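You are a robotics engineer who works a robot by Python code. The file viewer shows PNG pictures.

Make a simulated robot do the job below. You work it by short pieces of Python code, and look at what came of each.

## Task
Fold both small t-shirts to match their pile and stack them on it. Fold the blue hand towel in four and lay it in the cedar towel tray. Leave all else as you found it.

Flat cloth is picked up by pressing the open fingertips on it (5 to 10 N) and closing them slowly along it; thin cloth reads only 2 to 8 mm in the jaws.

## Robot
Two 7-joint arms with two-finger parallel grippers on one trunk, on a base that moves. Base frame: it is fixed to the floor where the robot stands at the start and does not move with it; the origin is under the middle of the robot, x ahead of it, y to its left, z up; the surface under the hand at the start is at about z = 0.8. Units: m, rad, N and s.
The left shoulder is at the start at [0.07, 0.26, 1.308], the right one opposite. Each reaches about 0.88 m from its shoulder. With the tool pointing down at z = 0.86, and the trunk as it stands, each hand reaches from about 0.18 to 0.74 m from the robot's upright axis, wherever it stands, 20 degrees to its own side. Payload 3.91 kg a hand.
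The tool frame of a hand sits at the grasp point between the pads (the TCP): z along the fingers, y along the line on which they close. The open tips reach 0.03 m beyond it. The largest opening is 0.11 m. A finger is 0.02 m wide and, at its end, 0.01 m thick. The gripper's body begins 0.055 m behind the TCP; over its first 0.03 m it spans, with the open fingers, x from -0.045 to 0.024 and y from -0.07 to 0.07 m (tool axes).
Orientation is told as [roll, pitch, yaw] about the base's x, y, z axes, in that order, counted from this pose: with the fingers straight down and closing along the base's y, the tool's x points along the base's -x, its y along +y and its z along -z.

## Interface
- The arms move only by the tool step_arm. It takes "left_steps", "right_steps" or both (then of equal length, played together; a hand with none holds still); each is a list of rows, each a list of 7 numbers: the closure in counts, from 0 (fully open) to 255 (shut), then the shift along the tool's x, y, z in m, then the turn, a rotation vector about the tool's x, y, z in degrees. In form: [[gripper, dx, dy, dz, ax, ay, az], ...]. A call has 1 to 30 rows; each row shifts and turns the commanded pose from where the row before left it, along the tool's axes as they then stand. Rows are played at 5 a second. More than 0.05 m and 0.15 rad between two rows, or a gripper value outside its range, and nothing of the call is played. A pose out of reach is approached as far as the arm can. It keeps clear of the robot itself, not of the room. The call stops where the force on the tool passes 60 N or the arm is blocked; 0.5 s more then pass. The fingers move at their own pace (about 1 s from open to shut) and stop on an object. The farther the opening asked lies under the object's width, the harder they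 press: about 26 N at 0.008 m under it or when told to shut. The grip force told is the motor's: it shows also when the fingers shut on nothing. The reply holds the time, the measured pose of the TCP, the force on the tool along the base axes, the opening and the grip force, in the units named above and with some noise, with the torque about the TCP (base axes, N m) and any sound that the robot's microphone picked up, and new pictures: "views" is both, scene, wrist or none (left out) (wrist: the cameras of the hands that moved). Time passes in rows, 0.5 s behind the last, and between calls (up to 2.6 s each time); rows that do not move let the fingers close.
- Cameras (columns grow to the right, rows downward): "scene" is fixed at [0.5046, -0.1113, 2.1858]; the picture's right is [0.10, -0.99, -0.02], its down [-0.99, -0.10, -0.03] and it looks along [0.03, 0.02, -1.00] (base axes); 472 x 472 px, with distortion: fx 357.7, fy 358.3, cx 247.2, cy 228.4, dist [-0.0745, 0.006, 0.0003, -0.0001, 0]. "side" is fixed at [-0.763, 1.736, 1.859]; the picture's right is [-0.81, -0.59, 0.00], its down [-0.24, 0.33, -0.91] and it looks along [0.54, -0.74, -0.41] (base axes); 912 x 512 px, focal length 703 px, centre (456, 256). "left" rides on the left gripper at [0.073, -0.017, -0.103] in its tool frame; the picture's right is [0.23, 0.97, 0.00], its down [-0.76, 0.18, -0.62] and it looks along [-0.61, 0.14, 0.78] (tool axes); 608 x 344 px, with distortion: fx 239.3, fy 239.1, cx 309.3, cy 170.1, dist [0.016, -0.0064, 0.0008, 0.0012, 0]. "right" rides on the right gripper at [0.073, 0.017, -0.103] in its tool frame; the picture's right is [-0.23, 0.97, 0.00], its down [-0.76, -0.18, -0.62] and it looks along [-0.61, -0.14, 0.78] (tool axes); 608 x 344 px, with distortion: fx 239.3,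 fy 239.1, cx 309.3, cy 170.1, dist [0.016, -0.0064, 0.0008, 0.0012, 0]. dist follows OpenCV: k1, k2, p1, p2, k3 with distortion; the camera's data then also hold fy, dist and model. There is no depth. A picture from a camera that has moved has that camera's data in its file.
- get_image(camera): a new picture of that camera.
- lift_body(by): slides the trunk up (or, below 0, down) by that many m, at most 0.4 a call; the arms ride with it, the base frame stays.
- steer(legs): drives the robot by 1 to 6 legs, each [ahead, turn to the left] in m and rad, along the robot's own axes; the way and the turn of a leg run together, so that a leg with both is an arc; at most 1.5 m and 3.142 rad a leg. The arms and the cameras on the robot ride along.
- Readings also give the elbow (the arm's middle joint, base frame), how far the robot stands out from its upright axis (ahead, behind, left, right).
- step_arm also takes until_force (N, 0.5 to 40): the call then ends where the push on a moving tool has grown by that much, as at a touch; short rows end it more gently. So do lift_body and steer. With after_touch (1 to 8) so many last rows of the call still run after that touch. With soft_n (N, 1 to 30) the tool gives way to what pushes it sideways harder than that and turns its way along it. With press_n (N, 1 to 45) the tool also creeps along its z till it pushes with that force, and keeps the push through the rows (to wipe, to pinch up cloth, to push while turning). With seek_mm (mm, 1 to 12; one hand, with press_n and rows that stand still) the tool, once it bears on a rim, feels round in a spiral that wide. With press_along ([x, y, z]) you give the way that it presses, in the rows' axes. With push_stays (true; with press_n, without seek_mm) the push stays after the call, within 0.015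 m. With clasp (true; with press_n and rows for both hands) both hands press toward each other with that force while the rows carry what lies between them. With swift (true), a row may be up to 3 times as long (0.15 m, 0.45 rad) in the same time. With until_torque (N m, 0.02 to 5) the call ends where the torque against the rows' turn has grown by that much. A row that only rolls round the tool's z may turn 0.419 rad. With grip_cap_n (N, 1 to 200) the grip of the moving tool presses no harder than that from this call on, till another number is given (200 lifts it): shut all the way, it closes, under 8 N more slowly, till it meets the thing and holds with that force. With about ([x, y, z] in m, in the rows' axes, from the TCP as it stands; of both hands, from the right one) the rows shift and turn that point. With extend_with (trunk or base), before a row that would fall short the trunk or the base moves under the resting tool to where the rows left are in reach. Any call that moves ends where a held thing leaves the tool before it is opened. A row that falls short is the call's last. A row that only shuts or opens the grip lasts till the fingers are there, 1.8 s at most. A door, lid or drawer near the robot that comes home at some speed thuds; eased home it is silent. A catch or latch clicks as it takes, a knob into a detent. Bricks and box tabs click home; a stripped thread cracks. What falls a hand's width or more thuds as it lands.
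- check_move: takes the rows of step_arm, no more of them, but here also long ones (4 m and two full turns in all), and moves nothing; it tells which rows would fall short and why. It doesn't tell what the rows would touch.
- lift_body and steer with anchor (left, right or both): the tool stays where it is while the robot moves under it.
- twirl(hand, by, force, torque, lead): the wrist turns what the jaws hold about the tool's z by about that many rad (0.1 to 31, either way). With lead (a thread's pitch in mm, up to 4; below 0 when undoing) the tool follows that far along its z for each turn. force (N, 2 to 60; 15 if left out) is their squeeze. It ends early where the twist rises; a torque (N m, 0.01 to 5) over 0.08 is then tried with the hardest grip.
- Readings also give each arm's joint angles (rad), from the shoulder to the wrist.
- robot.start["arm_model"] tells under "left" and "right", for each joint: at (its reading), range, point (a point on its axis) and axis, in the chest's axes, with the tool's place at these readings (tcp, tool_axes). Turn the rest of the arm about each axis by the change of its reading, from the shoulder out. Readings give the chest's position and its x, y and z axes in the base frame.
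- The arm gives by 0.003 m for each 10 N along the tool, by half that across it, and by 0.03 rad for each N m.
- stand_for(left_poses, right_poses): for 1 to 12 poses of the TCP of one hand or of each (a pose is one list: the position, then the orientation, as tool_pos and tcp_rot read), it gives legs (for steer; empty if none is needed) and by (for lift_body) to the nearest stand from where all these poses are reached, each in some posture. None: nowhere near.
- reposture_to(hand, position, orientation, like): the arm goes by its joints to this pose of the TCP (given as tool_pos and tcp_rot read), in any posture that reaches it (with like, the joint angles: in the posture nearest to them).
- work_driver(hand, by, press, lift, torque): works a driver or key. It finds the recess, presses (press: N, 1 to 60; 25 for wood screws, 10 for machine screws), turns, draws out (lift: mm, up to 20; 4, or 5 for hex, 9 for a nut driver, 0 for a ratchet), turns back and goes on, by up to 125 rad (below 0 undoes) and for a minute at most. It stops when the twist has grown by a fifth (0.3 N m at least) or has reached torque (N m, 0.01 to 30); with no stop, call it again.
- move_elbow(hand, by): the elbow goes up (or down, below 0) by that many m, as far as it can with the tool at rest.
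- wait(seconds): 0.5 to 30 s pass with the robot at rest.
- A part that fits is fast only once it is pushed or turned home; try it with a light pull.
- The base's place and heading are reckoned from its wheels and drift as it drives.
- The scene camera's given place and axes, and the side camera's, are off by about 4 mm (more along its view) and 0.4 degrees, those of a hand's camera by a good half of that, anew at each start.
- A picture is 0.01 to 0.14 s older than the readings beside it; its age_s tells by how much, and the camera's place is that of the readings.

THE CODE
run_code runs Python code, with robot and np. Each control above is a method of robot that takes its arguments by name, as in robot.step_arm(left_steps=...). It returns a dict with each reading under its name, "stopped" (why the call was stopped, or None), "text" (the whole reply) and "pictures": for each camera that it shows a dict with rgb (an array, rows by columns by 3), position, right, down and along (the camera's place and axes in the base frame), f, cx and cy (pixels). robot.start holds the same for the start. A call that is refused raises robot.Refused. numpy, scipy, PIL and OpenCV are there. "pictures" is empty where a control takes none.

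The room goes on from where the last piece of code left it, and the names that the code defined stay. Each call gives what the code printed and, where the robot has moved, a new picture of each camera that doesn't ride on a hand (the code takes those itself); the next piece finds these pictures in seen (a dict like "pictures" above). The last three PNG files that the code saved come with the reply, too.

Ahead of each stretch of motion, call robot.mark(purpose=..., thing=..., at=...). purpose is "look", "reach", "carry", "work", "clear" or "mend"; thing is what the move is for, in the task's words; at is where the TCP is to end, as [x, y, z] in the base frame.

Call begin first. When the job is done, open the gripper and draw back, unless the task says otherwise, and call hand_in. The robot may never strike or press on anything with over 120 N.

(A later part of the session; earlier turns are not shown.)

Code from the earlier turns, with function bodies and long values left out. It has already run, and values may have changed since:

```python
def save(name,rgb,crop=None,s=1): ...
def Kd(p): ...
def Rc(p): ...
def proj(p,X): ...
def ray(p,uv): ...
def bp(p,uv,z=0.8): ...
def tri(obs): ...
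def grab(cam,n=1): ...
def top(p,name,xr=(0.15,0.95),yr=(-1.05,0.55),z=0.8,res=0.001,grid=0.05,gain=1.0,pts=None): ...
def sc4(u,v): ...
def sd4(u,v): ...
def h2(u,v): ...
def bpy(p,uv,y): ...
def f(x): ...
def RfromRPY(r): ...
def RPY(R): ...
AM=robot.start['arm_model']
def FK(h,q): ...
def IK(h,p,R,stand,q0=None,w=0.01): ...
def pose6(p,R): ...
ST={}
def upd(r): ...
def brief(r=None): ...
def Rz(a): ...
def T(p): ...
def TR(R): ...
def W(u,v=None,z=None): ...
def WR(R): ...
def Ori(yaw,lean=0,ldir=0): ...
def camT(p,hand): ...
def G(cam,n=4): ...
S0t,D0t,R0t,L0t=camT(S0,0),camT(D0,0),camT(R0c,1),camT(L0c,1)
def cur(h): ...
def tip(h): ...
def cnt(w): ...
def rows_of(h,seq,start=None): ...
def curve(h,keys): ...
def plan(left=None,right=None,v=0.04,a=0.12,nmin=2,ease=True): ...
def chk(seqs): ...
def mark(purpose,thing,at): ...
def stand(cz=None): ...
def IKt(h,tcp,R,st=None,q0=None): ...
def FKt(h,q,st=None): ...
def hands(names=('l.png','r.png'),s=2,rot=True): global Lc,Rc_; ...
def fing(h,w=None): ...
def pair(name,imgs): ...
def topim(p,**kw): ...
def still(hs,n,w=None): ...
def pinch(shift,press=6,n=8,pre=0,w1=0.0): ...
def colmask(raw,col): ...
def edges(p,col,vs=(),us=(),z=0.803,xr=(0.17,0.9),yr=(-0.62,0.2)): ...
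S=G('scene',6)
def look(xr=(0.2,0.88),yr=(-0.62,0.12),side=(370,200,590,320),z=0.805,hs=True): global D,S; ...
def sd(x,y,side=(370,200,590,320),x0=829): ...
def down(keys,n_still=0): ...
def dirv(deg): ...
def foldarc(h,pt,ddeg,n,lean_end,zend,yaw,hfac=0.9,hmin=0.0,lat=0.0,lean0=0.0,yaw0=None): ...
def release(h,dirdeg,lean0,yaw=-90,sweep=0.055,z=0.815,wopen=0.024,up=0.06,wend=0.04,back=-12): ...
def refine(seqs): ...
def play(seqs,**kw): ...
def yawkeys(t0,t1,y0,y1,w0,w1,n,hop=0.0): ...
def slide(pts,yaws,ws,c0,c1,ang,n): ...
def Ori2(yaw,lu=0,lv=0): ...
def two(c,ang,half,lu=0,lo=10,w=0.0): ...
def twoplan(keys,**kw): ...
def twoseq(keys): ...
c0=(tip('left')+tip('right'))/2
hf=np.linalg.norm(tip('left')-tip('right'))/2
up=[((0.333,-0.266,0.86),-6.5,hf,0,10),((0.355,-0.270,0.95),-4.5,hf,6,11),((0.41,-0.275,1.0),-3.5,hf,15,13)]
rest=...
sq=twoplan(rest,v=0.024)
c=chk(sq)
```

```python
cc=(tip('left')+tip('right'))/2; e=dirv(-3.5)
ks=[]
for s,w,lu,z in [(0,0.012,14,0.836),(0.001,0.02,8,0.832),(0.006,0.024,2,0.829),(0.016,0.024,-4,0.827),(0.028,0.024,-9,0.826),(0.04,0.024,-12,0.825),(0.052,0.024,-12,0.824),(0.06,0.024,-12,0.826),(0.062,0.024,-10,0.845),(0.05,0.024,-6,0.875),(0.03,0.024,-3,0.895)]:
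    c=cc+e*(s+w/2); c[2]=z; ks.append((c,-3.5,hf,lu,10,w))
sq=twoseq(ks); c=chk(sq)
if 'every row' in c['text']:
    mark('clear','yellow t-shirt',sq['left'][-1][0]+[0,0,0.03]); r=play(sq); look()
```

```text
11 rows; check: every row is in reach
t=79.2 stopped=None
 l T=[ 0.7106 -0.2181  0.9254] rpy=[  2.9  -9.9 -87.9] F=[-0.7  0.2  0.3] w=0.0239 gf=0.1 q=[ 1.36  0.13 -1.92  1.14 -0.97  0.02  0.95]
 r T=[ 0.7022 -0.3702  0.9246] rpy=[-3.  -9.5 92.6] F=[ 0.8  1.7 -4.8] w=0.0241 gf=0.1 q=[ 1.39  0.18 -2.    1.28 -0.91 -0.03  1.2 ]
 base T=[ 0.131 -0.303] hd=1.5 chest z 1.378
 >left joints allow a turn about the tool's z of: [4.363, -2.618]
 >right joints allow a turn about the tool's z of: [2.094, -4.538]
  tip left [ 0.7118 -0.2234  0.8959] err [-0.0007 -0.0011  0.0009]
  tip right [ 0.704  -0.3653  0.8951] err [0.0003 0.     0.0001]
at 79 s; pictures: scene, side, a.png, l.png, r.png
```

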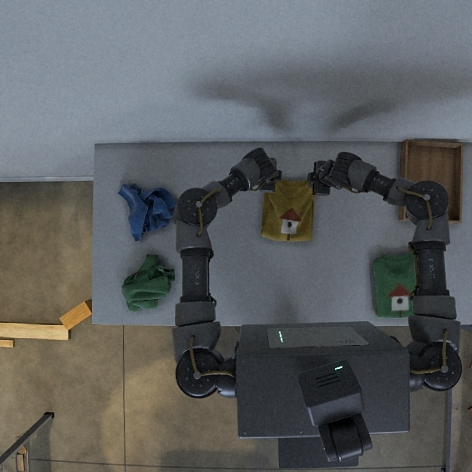

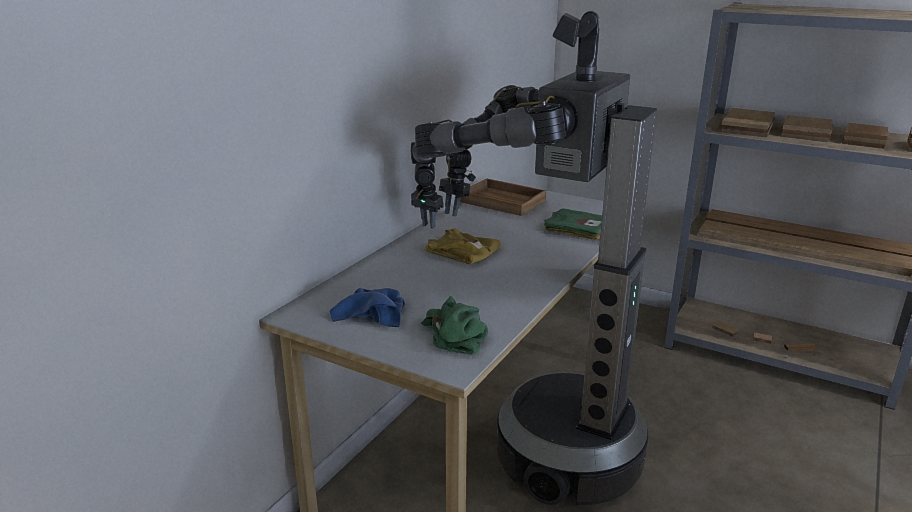

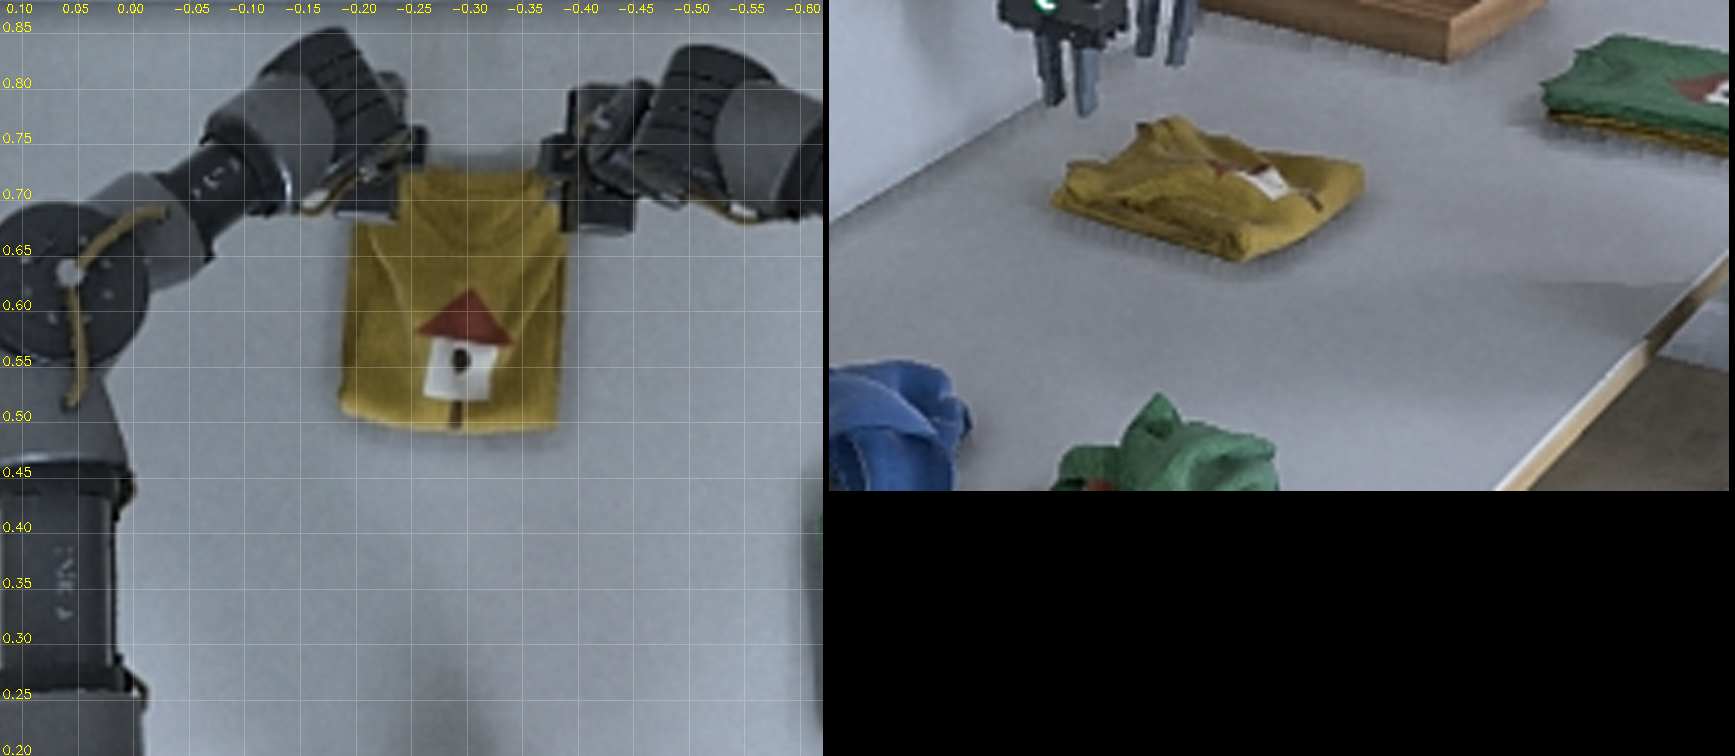

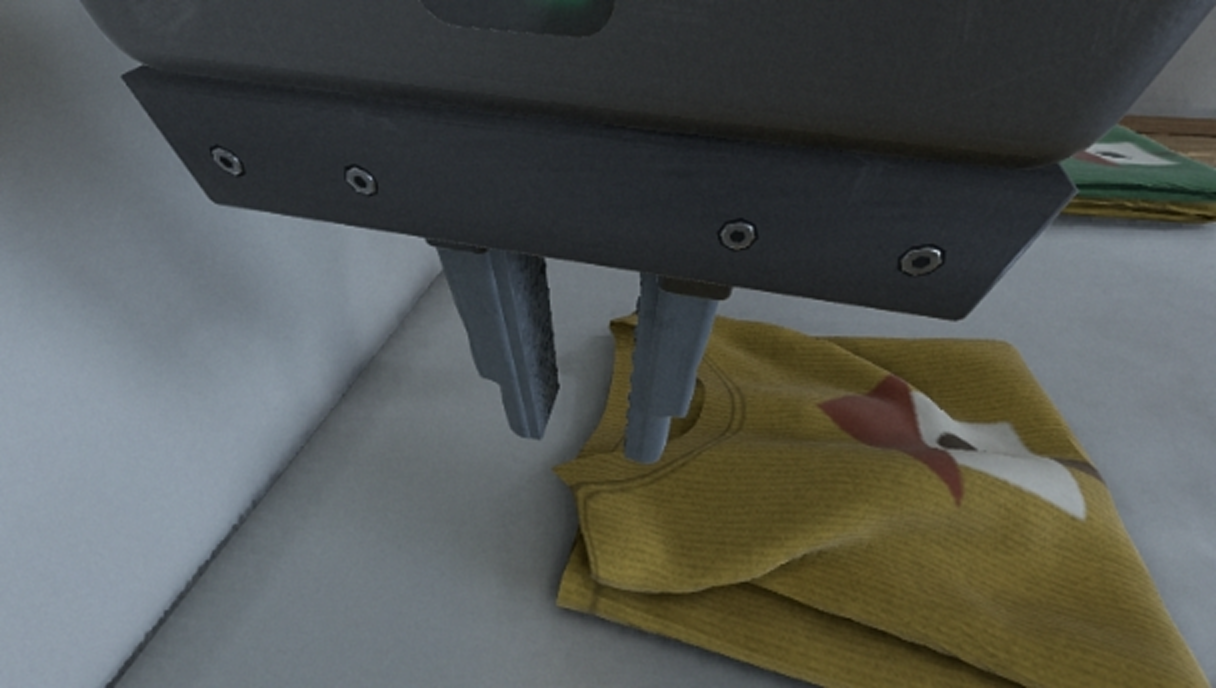

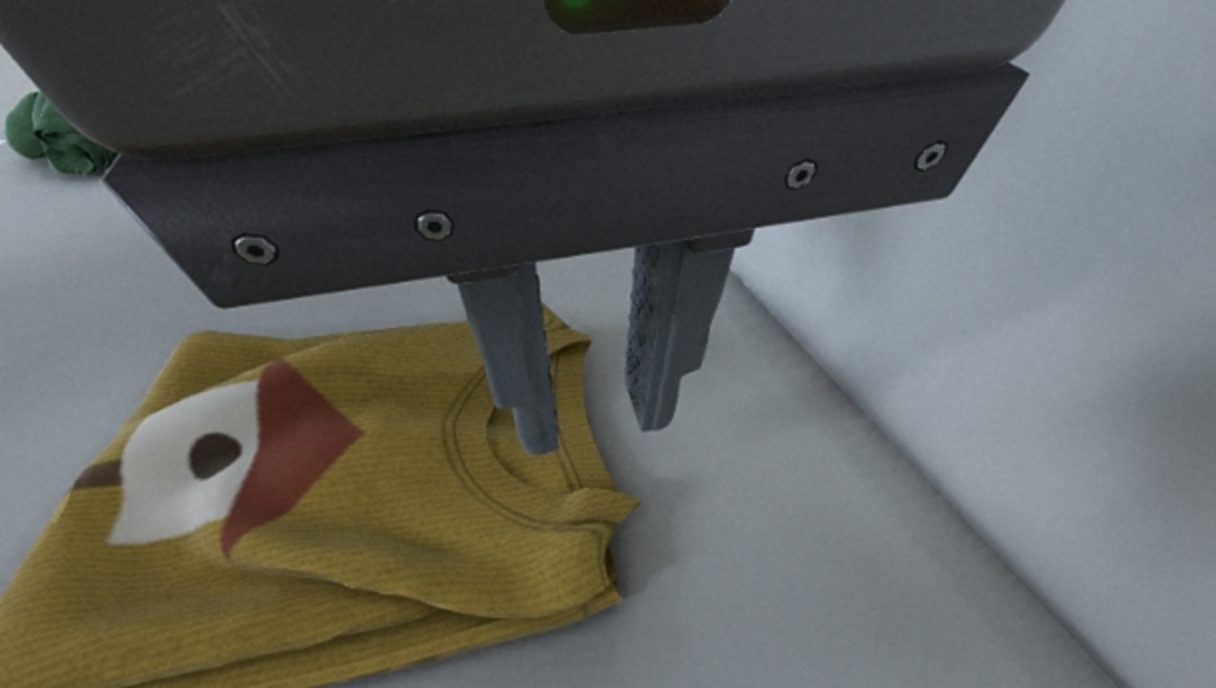

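```python
def hr(x,y): return (607-((x+.5)/2-.5),343-((y+.5)/2-.5))
for n,a,b in (('apex',(819,405),(363,431)),('wallL',(1083,518),None),('roofR',(893,375),(227,559)),('roofL',(961,505),(276,362)),('colL',(554,468),(590,342)),('colR',(610,322),(640,503)),('hole',(953,443),(215,455))):
    if b: print(n,[np.round(x,3) for x in tri([(Lc,hr(*a)),(Rc_,hr(*b))])])
pair('a.png',[topim(S0t,xr=(0.15,0.5),yr=(-0.86,-0.56),res=0.0005,z=0.838,gain=1.5),topim(S,xr=(0.44,0.79),yr=(-0.44,-0.14),res=0.0005,z=0.825,gain=1.5)])
keys=[((0.53,-0.287,0.87),-3.5,0.07,-4,11,0.046),((0.517,-0.286,0.81),-3.5,0.07,-8,11,0.046),((0.535,-0.287,0.81),-3.5,0.07,-8,11,0),((0.54,-0.287,0.95),-2,0.07,-8,11,0),((0.55,-0.29,1.085),0,0.07,-8,12,0)]
chk(twoseq(keys))
for st in ((0.0,-0.303,-45,1.378),(0.02,-0.303,-48,1.378),(-0.02,-0.45,-25,1.378)):
    print(st)
    for c,lu in (((0.44,-0.71,1.08),-8),((0.33,-0.71,1.0),-12),((0.235,-0.71,0.865),-25)):
        a,b=two(c,1.5,0.07,lu,11)
        for h,k,q7 in (('left',a,1.8),('right',b,1.8)):
            q,e,er=IKt(h,k[0]-0.03*k[1][:,2],k[1],st,np.array([1.6,0.2,-2.1,1.6,-0.9,0,q7])); print('  ',h,c,q.round(2),round(e,3))
```

```text
apex [array([ 0.615, -0.297,  0.84 ]), array([[-0.3,  0. ],
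       [-0.3, -0. ]])]
roofR [array([ 0.567, -0.337,  0.828]), array([[-0.7,  0.2],
       [-1.1, -0. ]])]
roofL [array([ 0.574, -0.246,  0.847]), array([[-0.7,  0.1],
       [-0.5, -0.1]])]
colL [array([ 0.735, -0.25 ,  0.826]), array([[-0.5, -0.2],
       [-0.4,  0.1]])]
colR [array([ 0.726, -0.359,  0.828]), array([[-0.1, -0. ],
       [-0.2,  0.1]])]
hole [array([ 0.555, -0.289,  0.834]), array([[-2.7,  0.5],
       [-2.9, -0.4]])]
5 rows; check: every row is in reach
(0.0, -0.303, -45, 1.378)
   left (0.44, -0.71, 1.08) [ 1.81  0.15 -1.99  1.74 -1.12 -0.06  2.39] 0.0
   right (0.44, -0.71, 1.08) [ 1.84 -0.1  -2.52  1.02 -0.49  0.79  0.67] 0.0
   left (0.33, -0.71, 1.0) [ 1.66 -0.13 -2.04  1.77 -1.19 -0.27  2.7 ] 0.0
   right (0.33, -0.71, 1.0) [ 1.76  0.25 -2.35  1.51 -0.56  0.29  0.54] 0.0
   left (0.235, -0.71, 0.865) [ 1.13 -0.35 -2.    1.34 -1.42 -0.72  2.62] 0.01
   right (0.235, -0.71, 0.865) [ 1.46  0.51 -2.46  1.65 -0.16 -0.09  0.24] 0.0
(0.02, -0.303, -48, 1.378)
   left (0.44, -0.71, 1.08) [ 1.83  0.18 -2.    1.84 -1.14 -0.09  2.49] 0.0
   right (0.44, -0.71, 1.08) [ 1.86 -0.12 -2.52  1.05 -0.47  0.78  0.67] 0.0
   left (0.33, -0.71, 1.0) [ 1.66 -0.13 -2.04  1.83 -1.21 -0.28  2.81] 0.0
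   right (0.33, -0.71, 1.0) [ 1.76  0.22 -2.35  1.52 -0.56  0.29  0.52] 0.0
   left (0.235, -0.71, 0.865) [ 1.15 -0.35 -2.03  1.38 -1.42 -0.69  2.72] 0.011
   right (0.235, -0.71, 0.865) [ 1.46  0.48 -2.46  1.65 -0.17 -0.08  0.21] 0.0
(-0.02, -0.45, -25, 1.378)
   left (0.44, -0.71, 1.08) [ 1.83  0.09 -1.97  1.87 -1.07 -0.09  2.23] 0.0
   right (0.44, -0.71, 1.08) [ 1.88  0.32 -2.17  1.67 -0.8   0.25  0.93] 0.0
   left (0.33, -0.71, 1.0) [ 1.67 -0.19 -2.05  2.   -1.16 -0.38  2.62] 0.0
   right (0.33, -0.71, 1.0) [ 1.71  0.53 -2.18  2.06 -0.75 -0.2   0.94] 0.0
   left (0.235, -0.71, 0.865) [ 1.11 -0.35 -2.14  1.7  -1.42 -0.85  2.65] 0.014
   right (0.235, -0.71, 0.865) [ 1.25  0.76 -2.34  2.11 -0.12 -0.7   0.29] 0.0
at 79 s; pictures: scene, side, a.png
```

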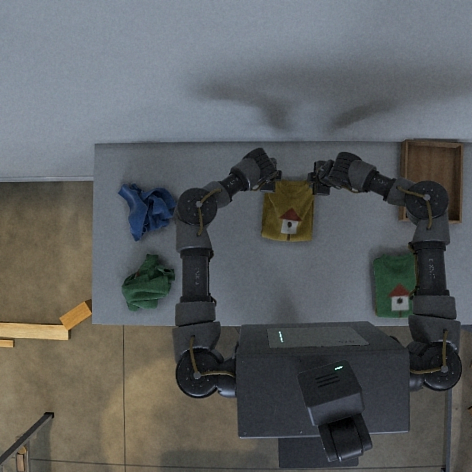

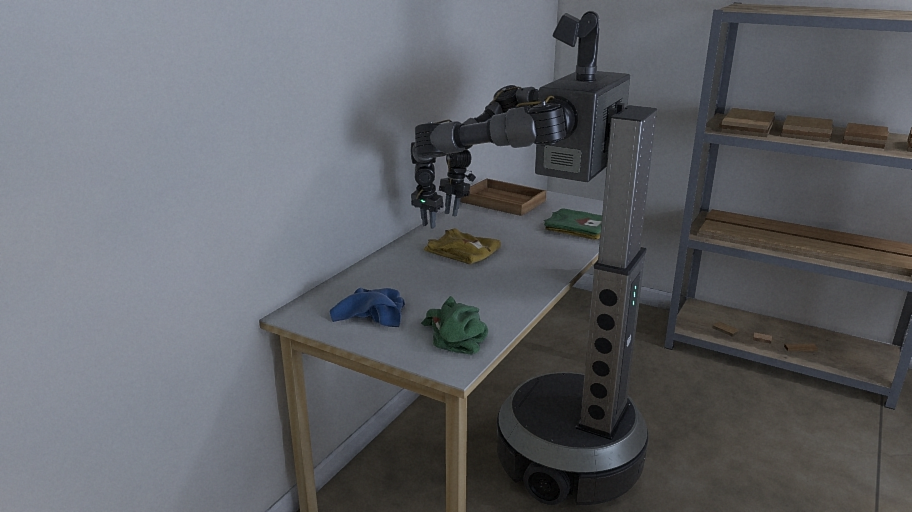

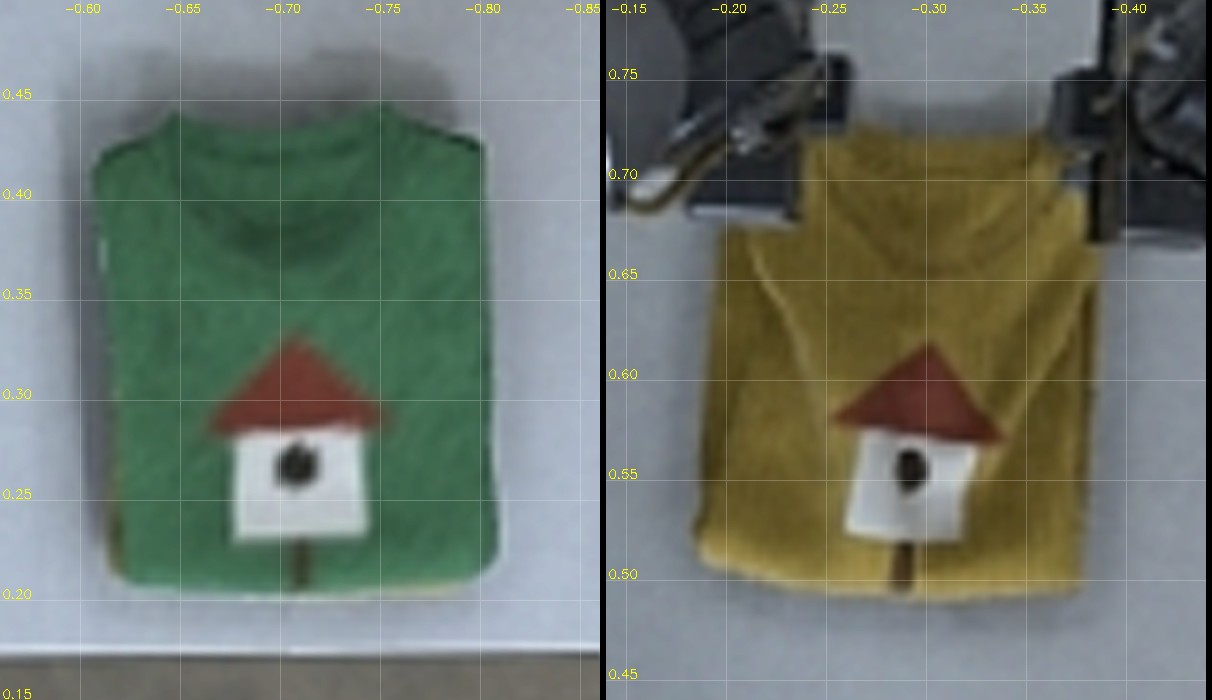

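```python
def margin(h,q):
    rg=np.array(AM[h]['range']); m=np.minimum(q-rg[:,0],rg[:,1]-q); return m
def evalstand(st,loL=11,loR=11,lend=-15):
    worst=0; out=[]
    for c,lu in (((0.45,-0.706,1.085),-8),((0.33,-0.706,1.0),-10),((0.235,-0.706,0.865),lend)):
        a=two(c,1.5,0.07,lu,loL)[0]; b=two(c,1.5,0.07,lu,loR)[1]; P=[]
        for h,k,q7 in (('left',a,2.2),('right',b,0.8)):
            q,e,er=IKt(h,k[0]-0.03*k[1][:,2],k[1],st,np.array([1.6,0.3,-2.1,1.6,-0.9,0,q7])); worst=max(worst,e); out.append(q.round(2)); P.append(FKt(h,q,st)[2])
    return worst,out
for st in ((0.0,-0.303,-50,1.378),(0.0,-0.303,-55,1.378),(0.03,-0.303,-55,1.378),(0.0,-0.303,-50,1.32)):
    w,o=evalstand(st); print(st,round(w,4)); print(np.array(o))
```

```text
(0.0, -0.303, -50, 1.378) 0.0
[[ 1.86  0.28 -2.05  1.85 -1.09 -0.07  2.45]
 [ 1.76 -0.27 -2.51  0.73 -0.6   0.94  0.55]
 [ 1.69 -0.02 -2.08  1.88 -1.14 -0.28  2.78]
 [ 1.66  0.15 -2.13  1.34 -0.81  0.32  0.38]
 [ 1.33 -0.33 -2.21  1.53 -1.2  -0.47  2.84]
 [ 1.41  0.36 -2.22  1.49 -0.55  0.03  0.23]]
(0.0, -0.303, -55, 1.378) 0.0082
[[ 1.88  0.38 -2.08  1.95 -1.1  -0.11  2.51]
 [ 1.74 -0.35 -2.52  0.67 -0.52  0.95  0.58]
 [ 1.7   0.05 -2.11  1.97 -1.15 -0.31  2.87]
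 [ 1.65  0.01 -2.17  1.21 -0.79  0.41  0.35]
 [ 1.34 -0.26 -2.22  1.61 -1.22 -0.49  2.94]
 [ 1.41  0.24 -2.23  1.39 -0.57  0.1   0.21]]
(0.03, -0.303, -55, 1.378) 0.0
[[ 1.89  0.32 -2.07  2.   -1.12 -0.12  2.61]
 [ 1.77 -0.32 -2.48  0.76 -0.61  0.93  0.52]
 [ 1.68 -0.02 -2.08  1.97 -1.19 -0.31  2.95]
 [ 1.66  0.1  -2.13  1.35 -0.81  0.33  0.36]
 [ 1.27 -0.3  -2.14  1.56 -1.31 -0.53  2.95]
 [ 1.41  0.31 -2.23  1.48 -0.56  0.04  0.19]]
(0.0, -0.303, -50, 1.32) 0.0
[[ 1.98  0.29 -2.01  1.88 -1.14  0.04  2.46]
 [ 1.87 -0.26 -2.49  0.77 -0.62  1.01  0.56]
 [ 1.82 -0.01 -2.02  1.96 -1.17 -0.17  2.83]
 [ 1.76  0.18 -2.08  1.41 -0.88  0.37  0.42]
 [ 1.45 -0.33 -2.12  1.68 -1.29 -0.41  2.95]
 [ 1.52  0.41 -2.17  1.63 -0.65  0.03  0.3 ]]
at 79 s; pictures: none, as the robot has not moved
```

```python
for st in ((0.0,-0.48,-30,1.378),(-0.03,-0.52,-25,1.378)):
    w,o=evalstand(st); print(st,round(w,4)); print(np.array(o))
mark('reach','yellow t-shirt',(0.514,-0.215,0.85))
sq=twoplan([((0.56,-0.288,0.89),-3.5,0.07,-6,11,0.046),((0.517,-0.2845,0.862),-3.5,0.07,-8,11,0.046),((0.514,-0.284,0.845),-3.5,0.07,-8,11,0.046)])
r=play(sq); look()
pair('a.png',[topim(Lc,xr=(0.45,0.65),yr=(-0.32,-0.14),res=0.0003,z=0.815,pts=fing('left')),topim(Rc_,xr=(0.45,0.65),yr=(-0.43,-0.25),res=0.0003,z=0.815,pts=fing('right'))])
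```

```text
(0.0, -0.48, -30, 1.378) 0.0025
[[ 1.89  0.23 -2.03  2.11 -1.06 -0.16  2.38]
 [ 1.78  0.21 -1.95  1.62 -0.99  0.2   0.9 ]
 [ 1.7  -0.14 -2.11  2.21 -1.15 -0.45  2.84]
 [ 1.64  0.39 -2.05  2.05 -0.88 -0.2   1.01]
 [ 1.18 -0.35 -2.23  1.89 -1.42 -0.75  2.95]
 [ 1.27  0.55 -2.2   2.08 -0.56 -0.64  0.65]]
(-0.03, -0.52, -25, 1.378) 0.0
[[ 1.88  0.27 -2.04  2.06 -1.03 -0.14  2.21]
 [ 1.77  0.2  -1.94  1.61 -1.    0.18  0.98]
 [ 1.7  -0.05 -2.12  2.23 -1.11 -0.48  2.67]
 [ 1.63  0.36 -2.04  2.05 -0.89 -0.23  1.13]
 [ 1.25 -0.35 -2.32  1.98 -1.33 -0.78  2.92]
 [ 1.26  0.49 -2.19  2.09 -0.6  -0.7   0.81]]
t=81.4 stopped=None
 l T=[ 0.5146 -0.2072  0.874 ] rpy=[  7.9 -10.8 -88.7] F=[-0.9  0.2  0.3] w=0.0470 gf=0.0 q=[ 1.16  0.33 -1.98  1.86 -0.9  -0.61  1.27]
 r T=[ 0.5048 -0.3584  0.8747] rpy=[ -7.8 -11.2  92.9] F=[ 0.7  1.3 -4.8] w=0.0461 gf=0.1 q=[ 1.2   0.24 -2.07  1.89 -0.89 -0.67  1.58]
 base T=[ 0.131 -0.303] hd=1.5 chest z 1.378
 >left joints allow a turn about the tool's z of: [4.538, -1.92]
 >right joints allow a turn about the tool's z of: [1.571, -4.712]
  tip left [ 0.5182 -0.2131  0.8448] err [-0.      0.001  -0.0002]
  tip right [ 0.5091 -0.3528  0.8455] err [-0.0006  0.001   0.0005]
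at 81 s; pictures: scene, side, l.png, r.png, a.png
```

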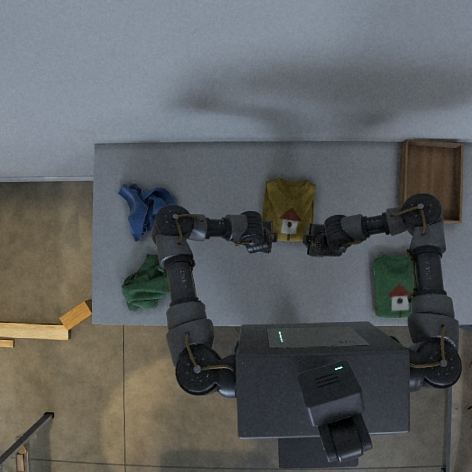

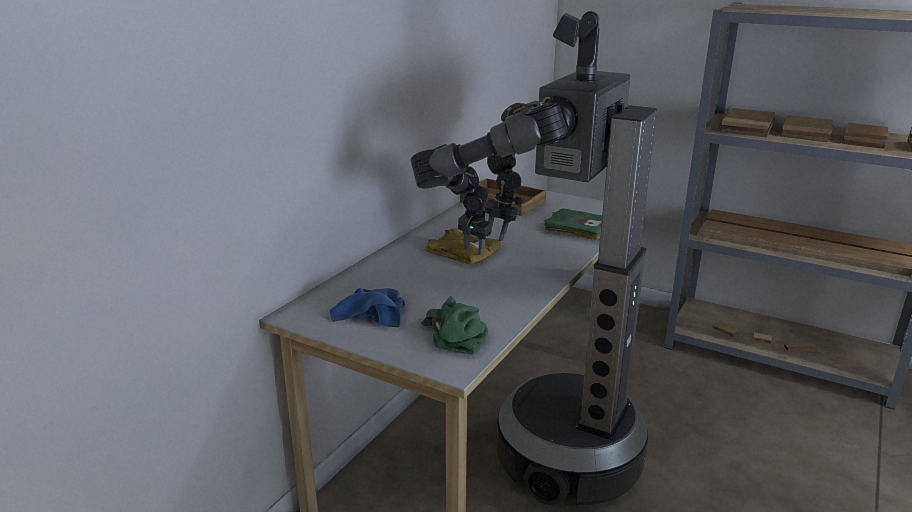

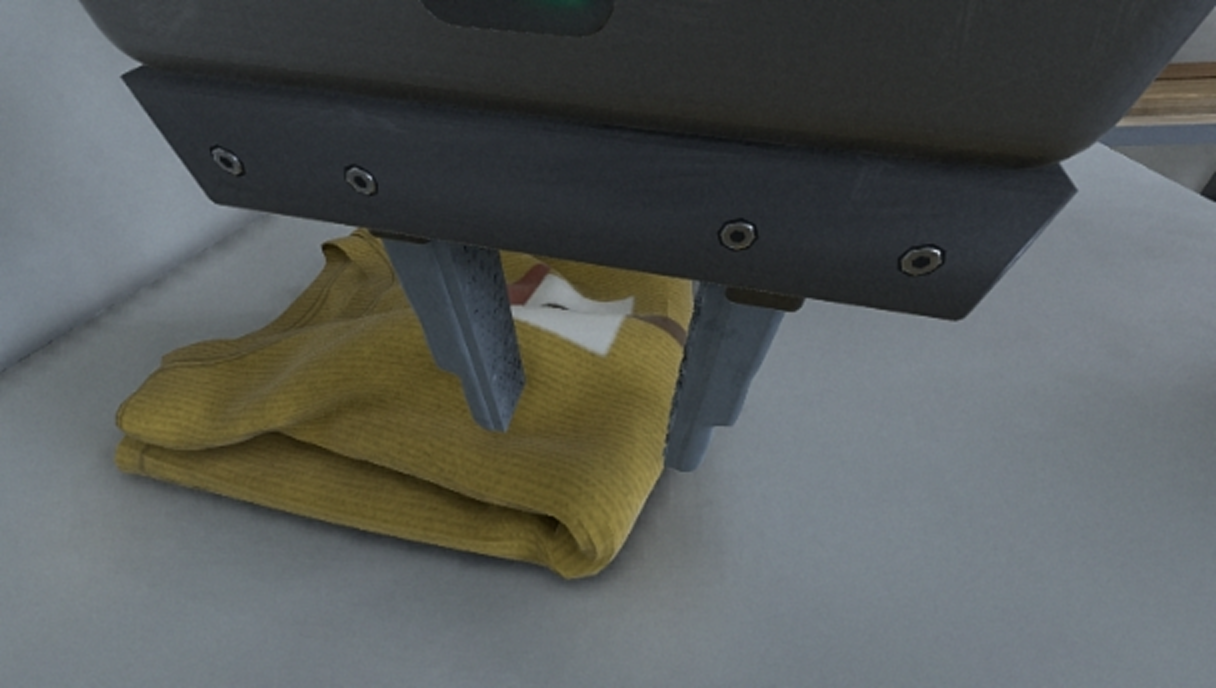

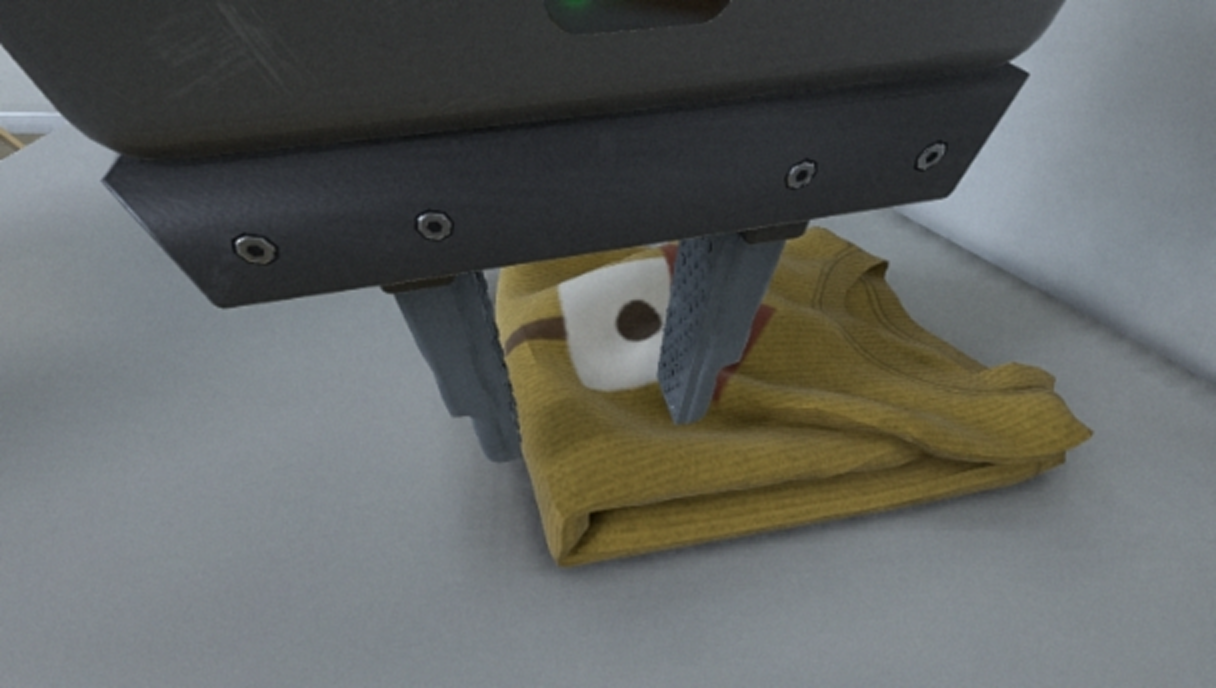

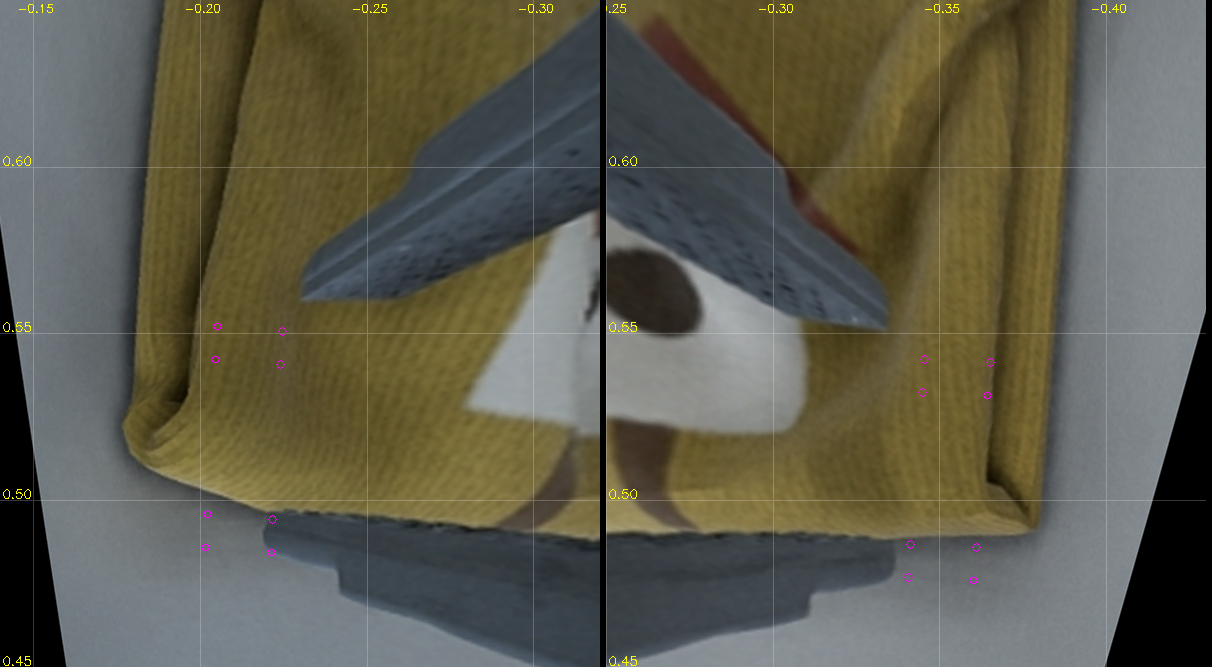

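```python
mark('reach','yellow t-shirt',(0.53,-0.21,0.838))
sq=twoplan([((0.512,-0.284,0.815),-3.5,0.07,-8,11,0.046)],v=0.02); r=play(sq,quiet=True); print(ST['left_contact_force'],ST['right_contact_force'])
r=pinch({'left':0.017*dirv(-3.5),'right':0.017*dirv(-3.5)},pre=5,n=8,press=3)
look()
```

```text
[-0.7, 0.5, 0.2] [0.6, 1.0, -4.4]
t=85.9 stopped=None
 l T=[ 0.529  -0.2094  0.8422] rpy=[  8.5 -11.2 -88.9] F=[-1.8 -0.2  2.6] w=0.0083 gf=8.3 q=[ 1.11  0.32 -2.    1.73 -0.78 -0.58  1.13]
 r T=[ 0.5218 -0.3571  0.8376] rpy=[ -8.4 -11.4  92.9] F=[0.3 3.1 2.8] w=0.0103 gf=26.0 q=[ 1.13  0.24 -2.08  1.74 -0.77 -0.64  1.41]
 base T=[ 0.131 -0.303] hd=1.5 chest z 1.379
 >left joints allow a turn about the tool's z of: [4.363, -2.094]
 >right joints allow a turn about the tool's z of: [4.887, -4.712]
[array([ 0.533 , -0.2154,  0.8131]), array([ 0.5265, -0.3514,  0.8085])]
at 86 s; pictures: scene, side, a.png, l.png, r.png
```

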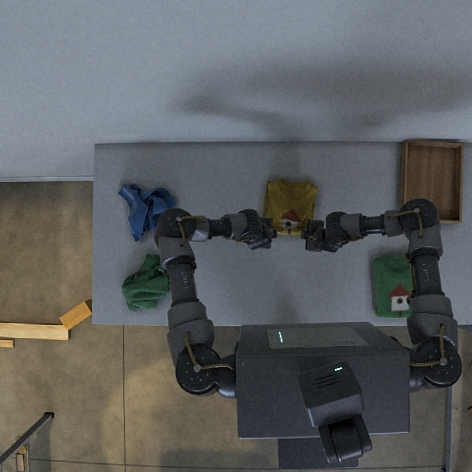

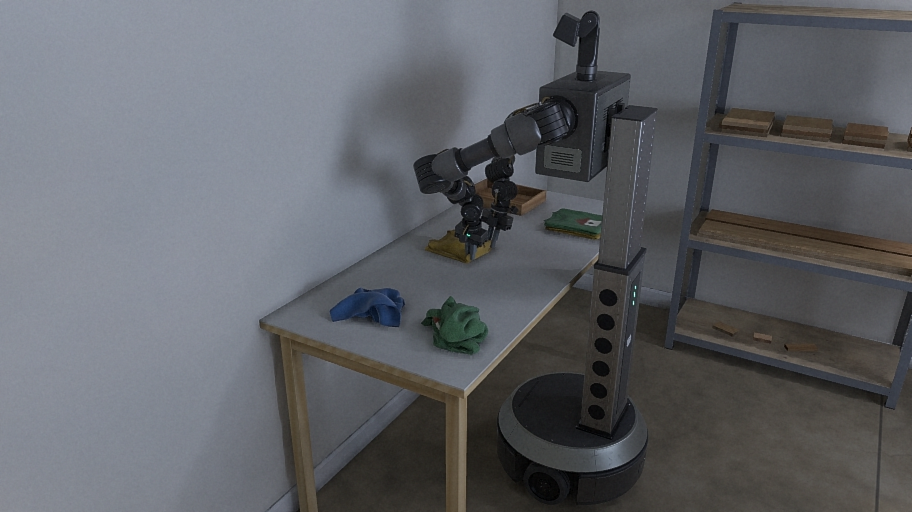

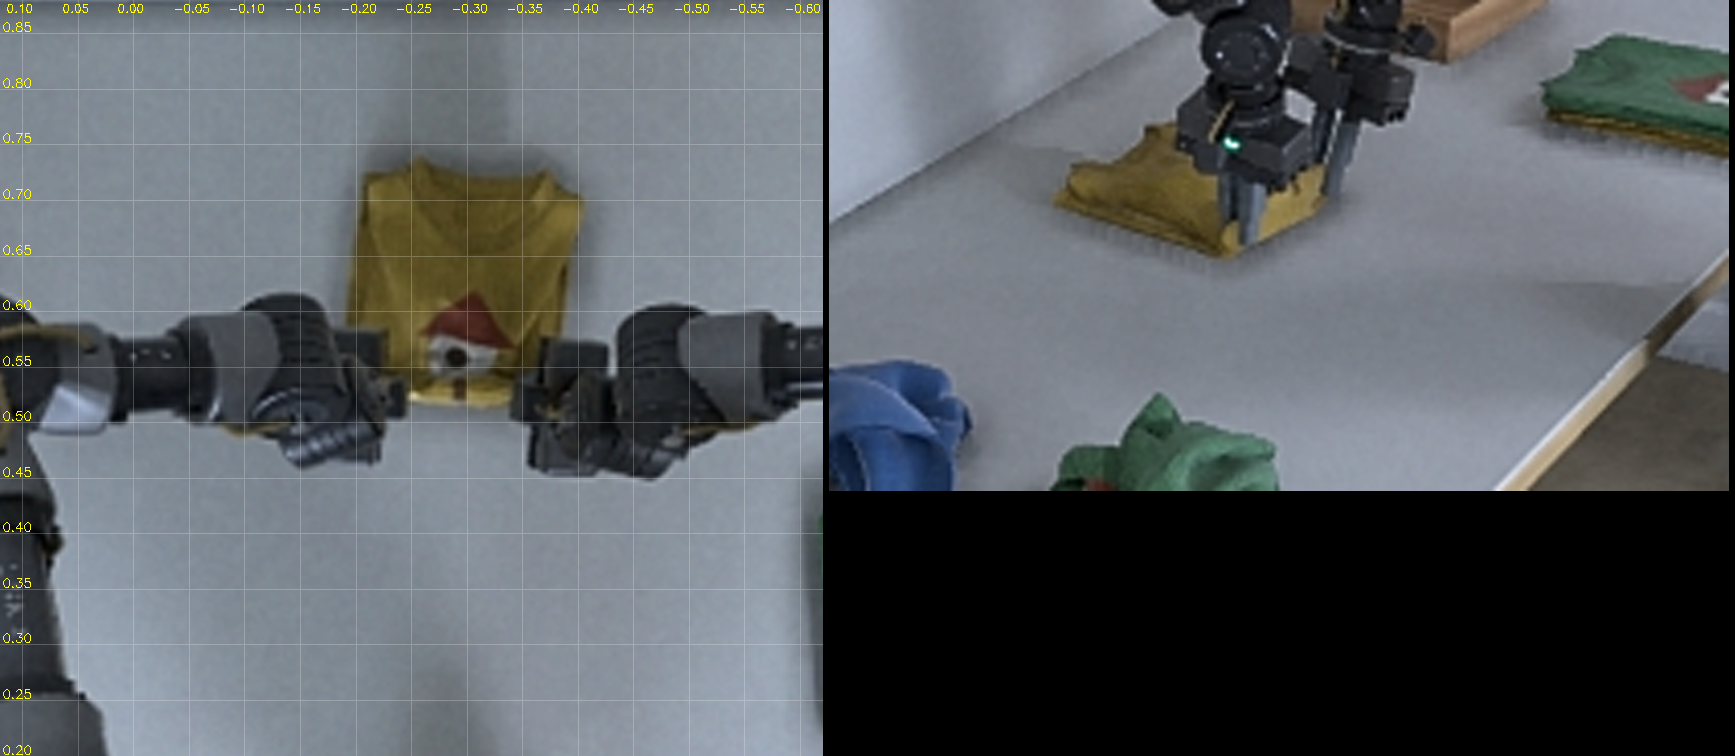

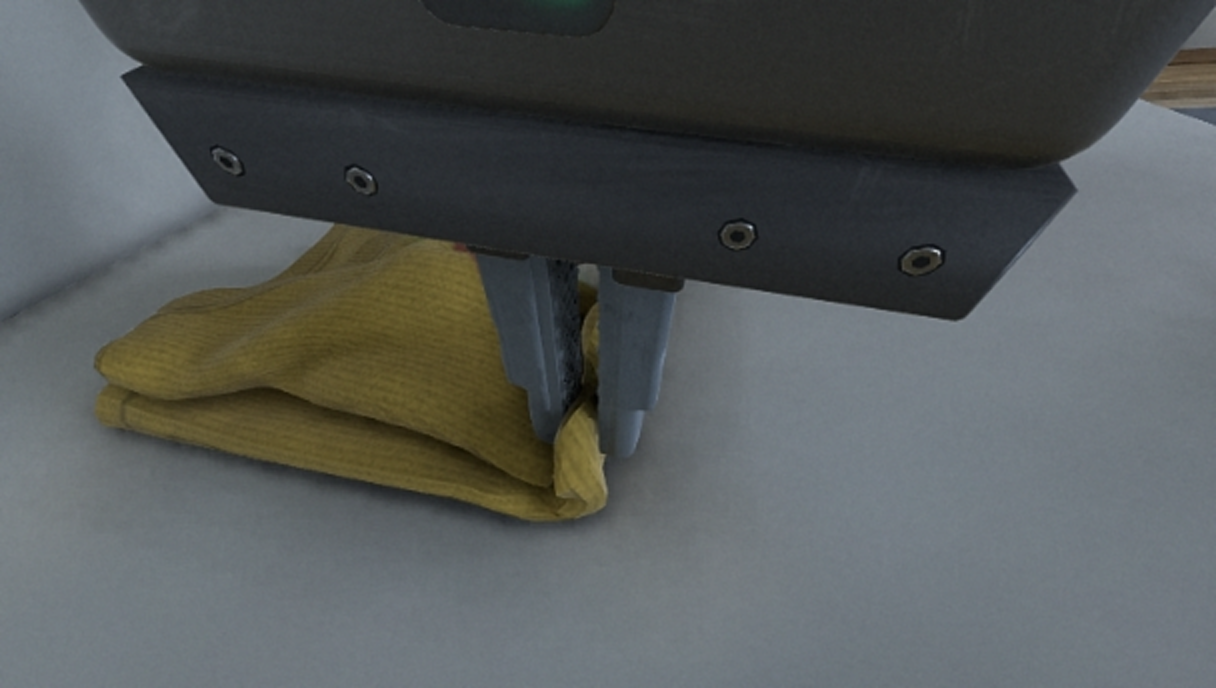

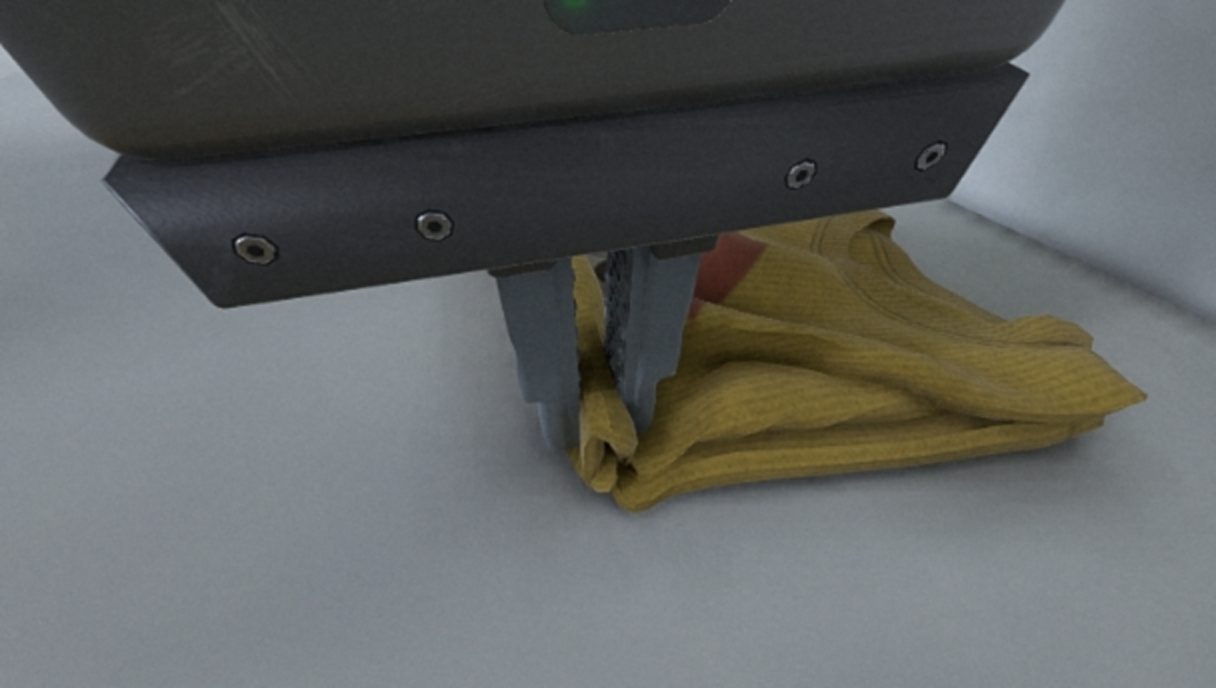

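```python
hf=np.linalg.norm((tip('left')-tip('right'))[:2])/2+0.001; print(hf)
mark('carry','yellow t-shirt',(0.55,-0.22,1.115))
sq=twoplan([((0.54,-0.284,0.86),-3,hf,-8,11),((0.565,-0.286,0.97),-2,hf,-6,11),((0.57,-0.29,1.085),0,hf,-5,12)],v=0.028); chk(sq)
r=play(sq); look(side=(380,130,600,290))
```

```text
0.06906911552333461
12 rows; check: every row is in reach
t=89.3 stopped=None
 l T=[ 0.5697 -0.2156  1.1127] rpy=[  5.  -11.6 -84.9] F=[-0.6  0.1  0.1] w=0.0081 gf=7.7 q=[ 1.66  0.34 -1.71  2.1  -1.25 -0.1   1.71]
 r T=[ 0.5676 -0.3646  1.1112] rpy=[ -5.  -11.5  96.1] F=[ 0.4  1.2 -4.6] w=0.0099 gf=24.8 q=[ 1.7   0.33 -1.78  2.13 -1.19 -0.12  1.81]
 base T=[ 0.131 -0.303] hd=1.5 chest z 1.378
 >left joints allow a turn about the tool's z of: [4.712, -1.222]
 >right joints allow a turn about the tool's z of: [1.222, -4.887]
  tip left [ 0.5722 -0.2217  1.0834] err [ 0.0022 -0.0008 -0.0016]
  tip right [ 0.5702 -0.3586  1.0819] err [ 0.0002  0.0005 -0.0031]
at 90 s; pictures: scene, side, a.png, l.png, r.png
```

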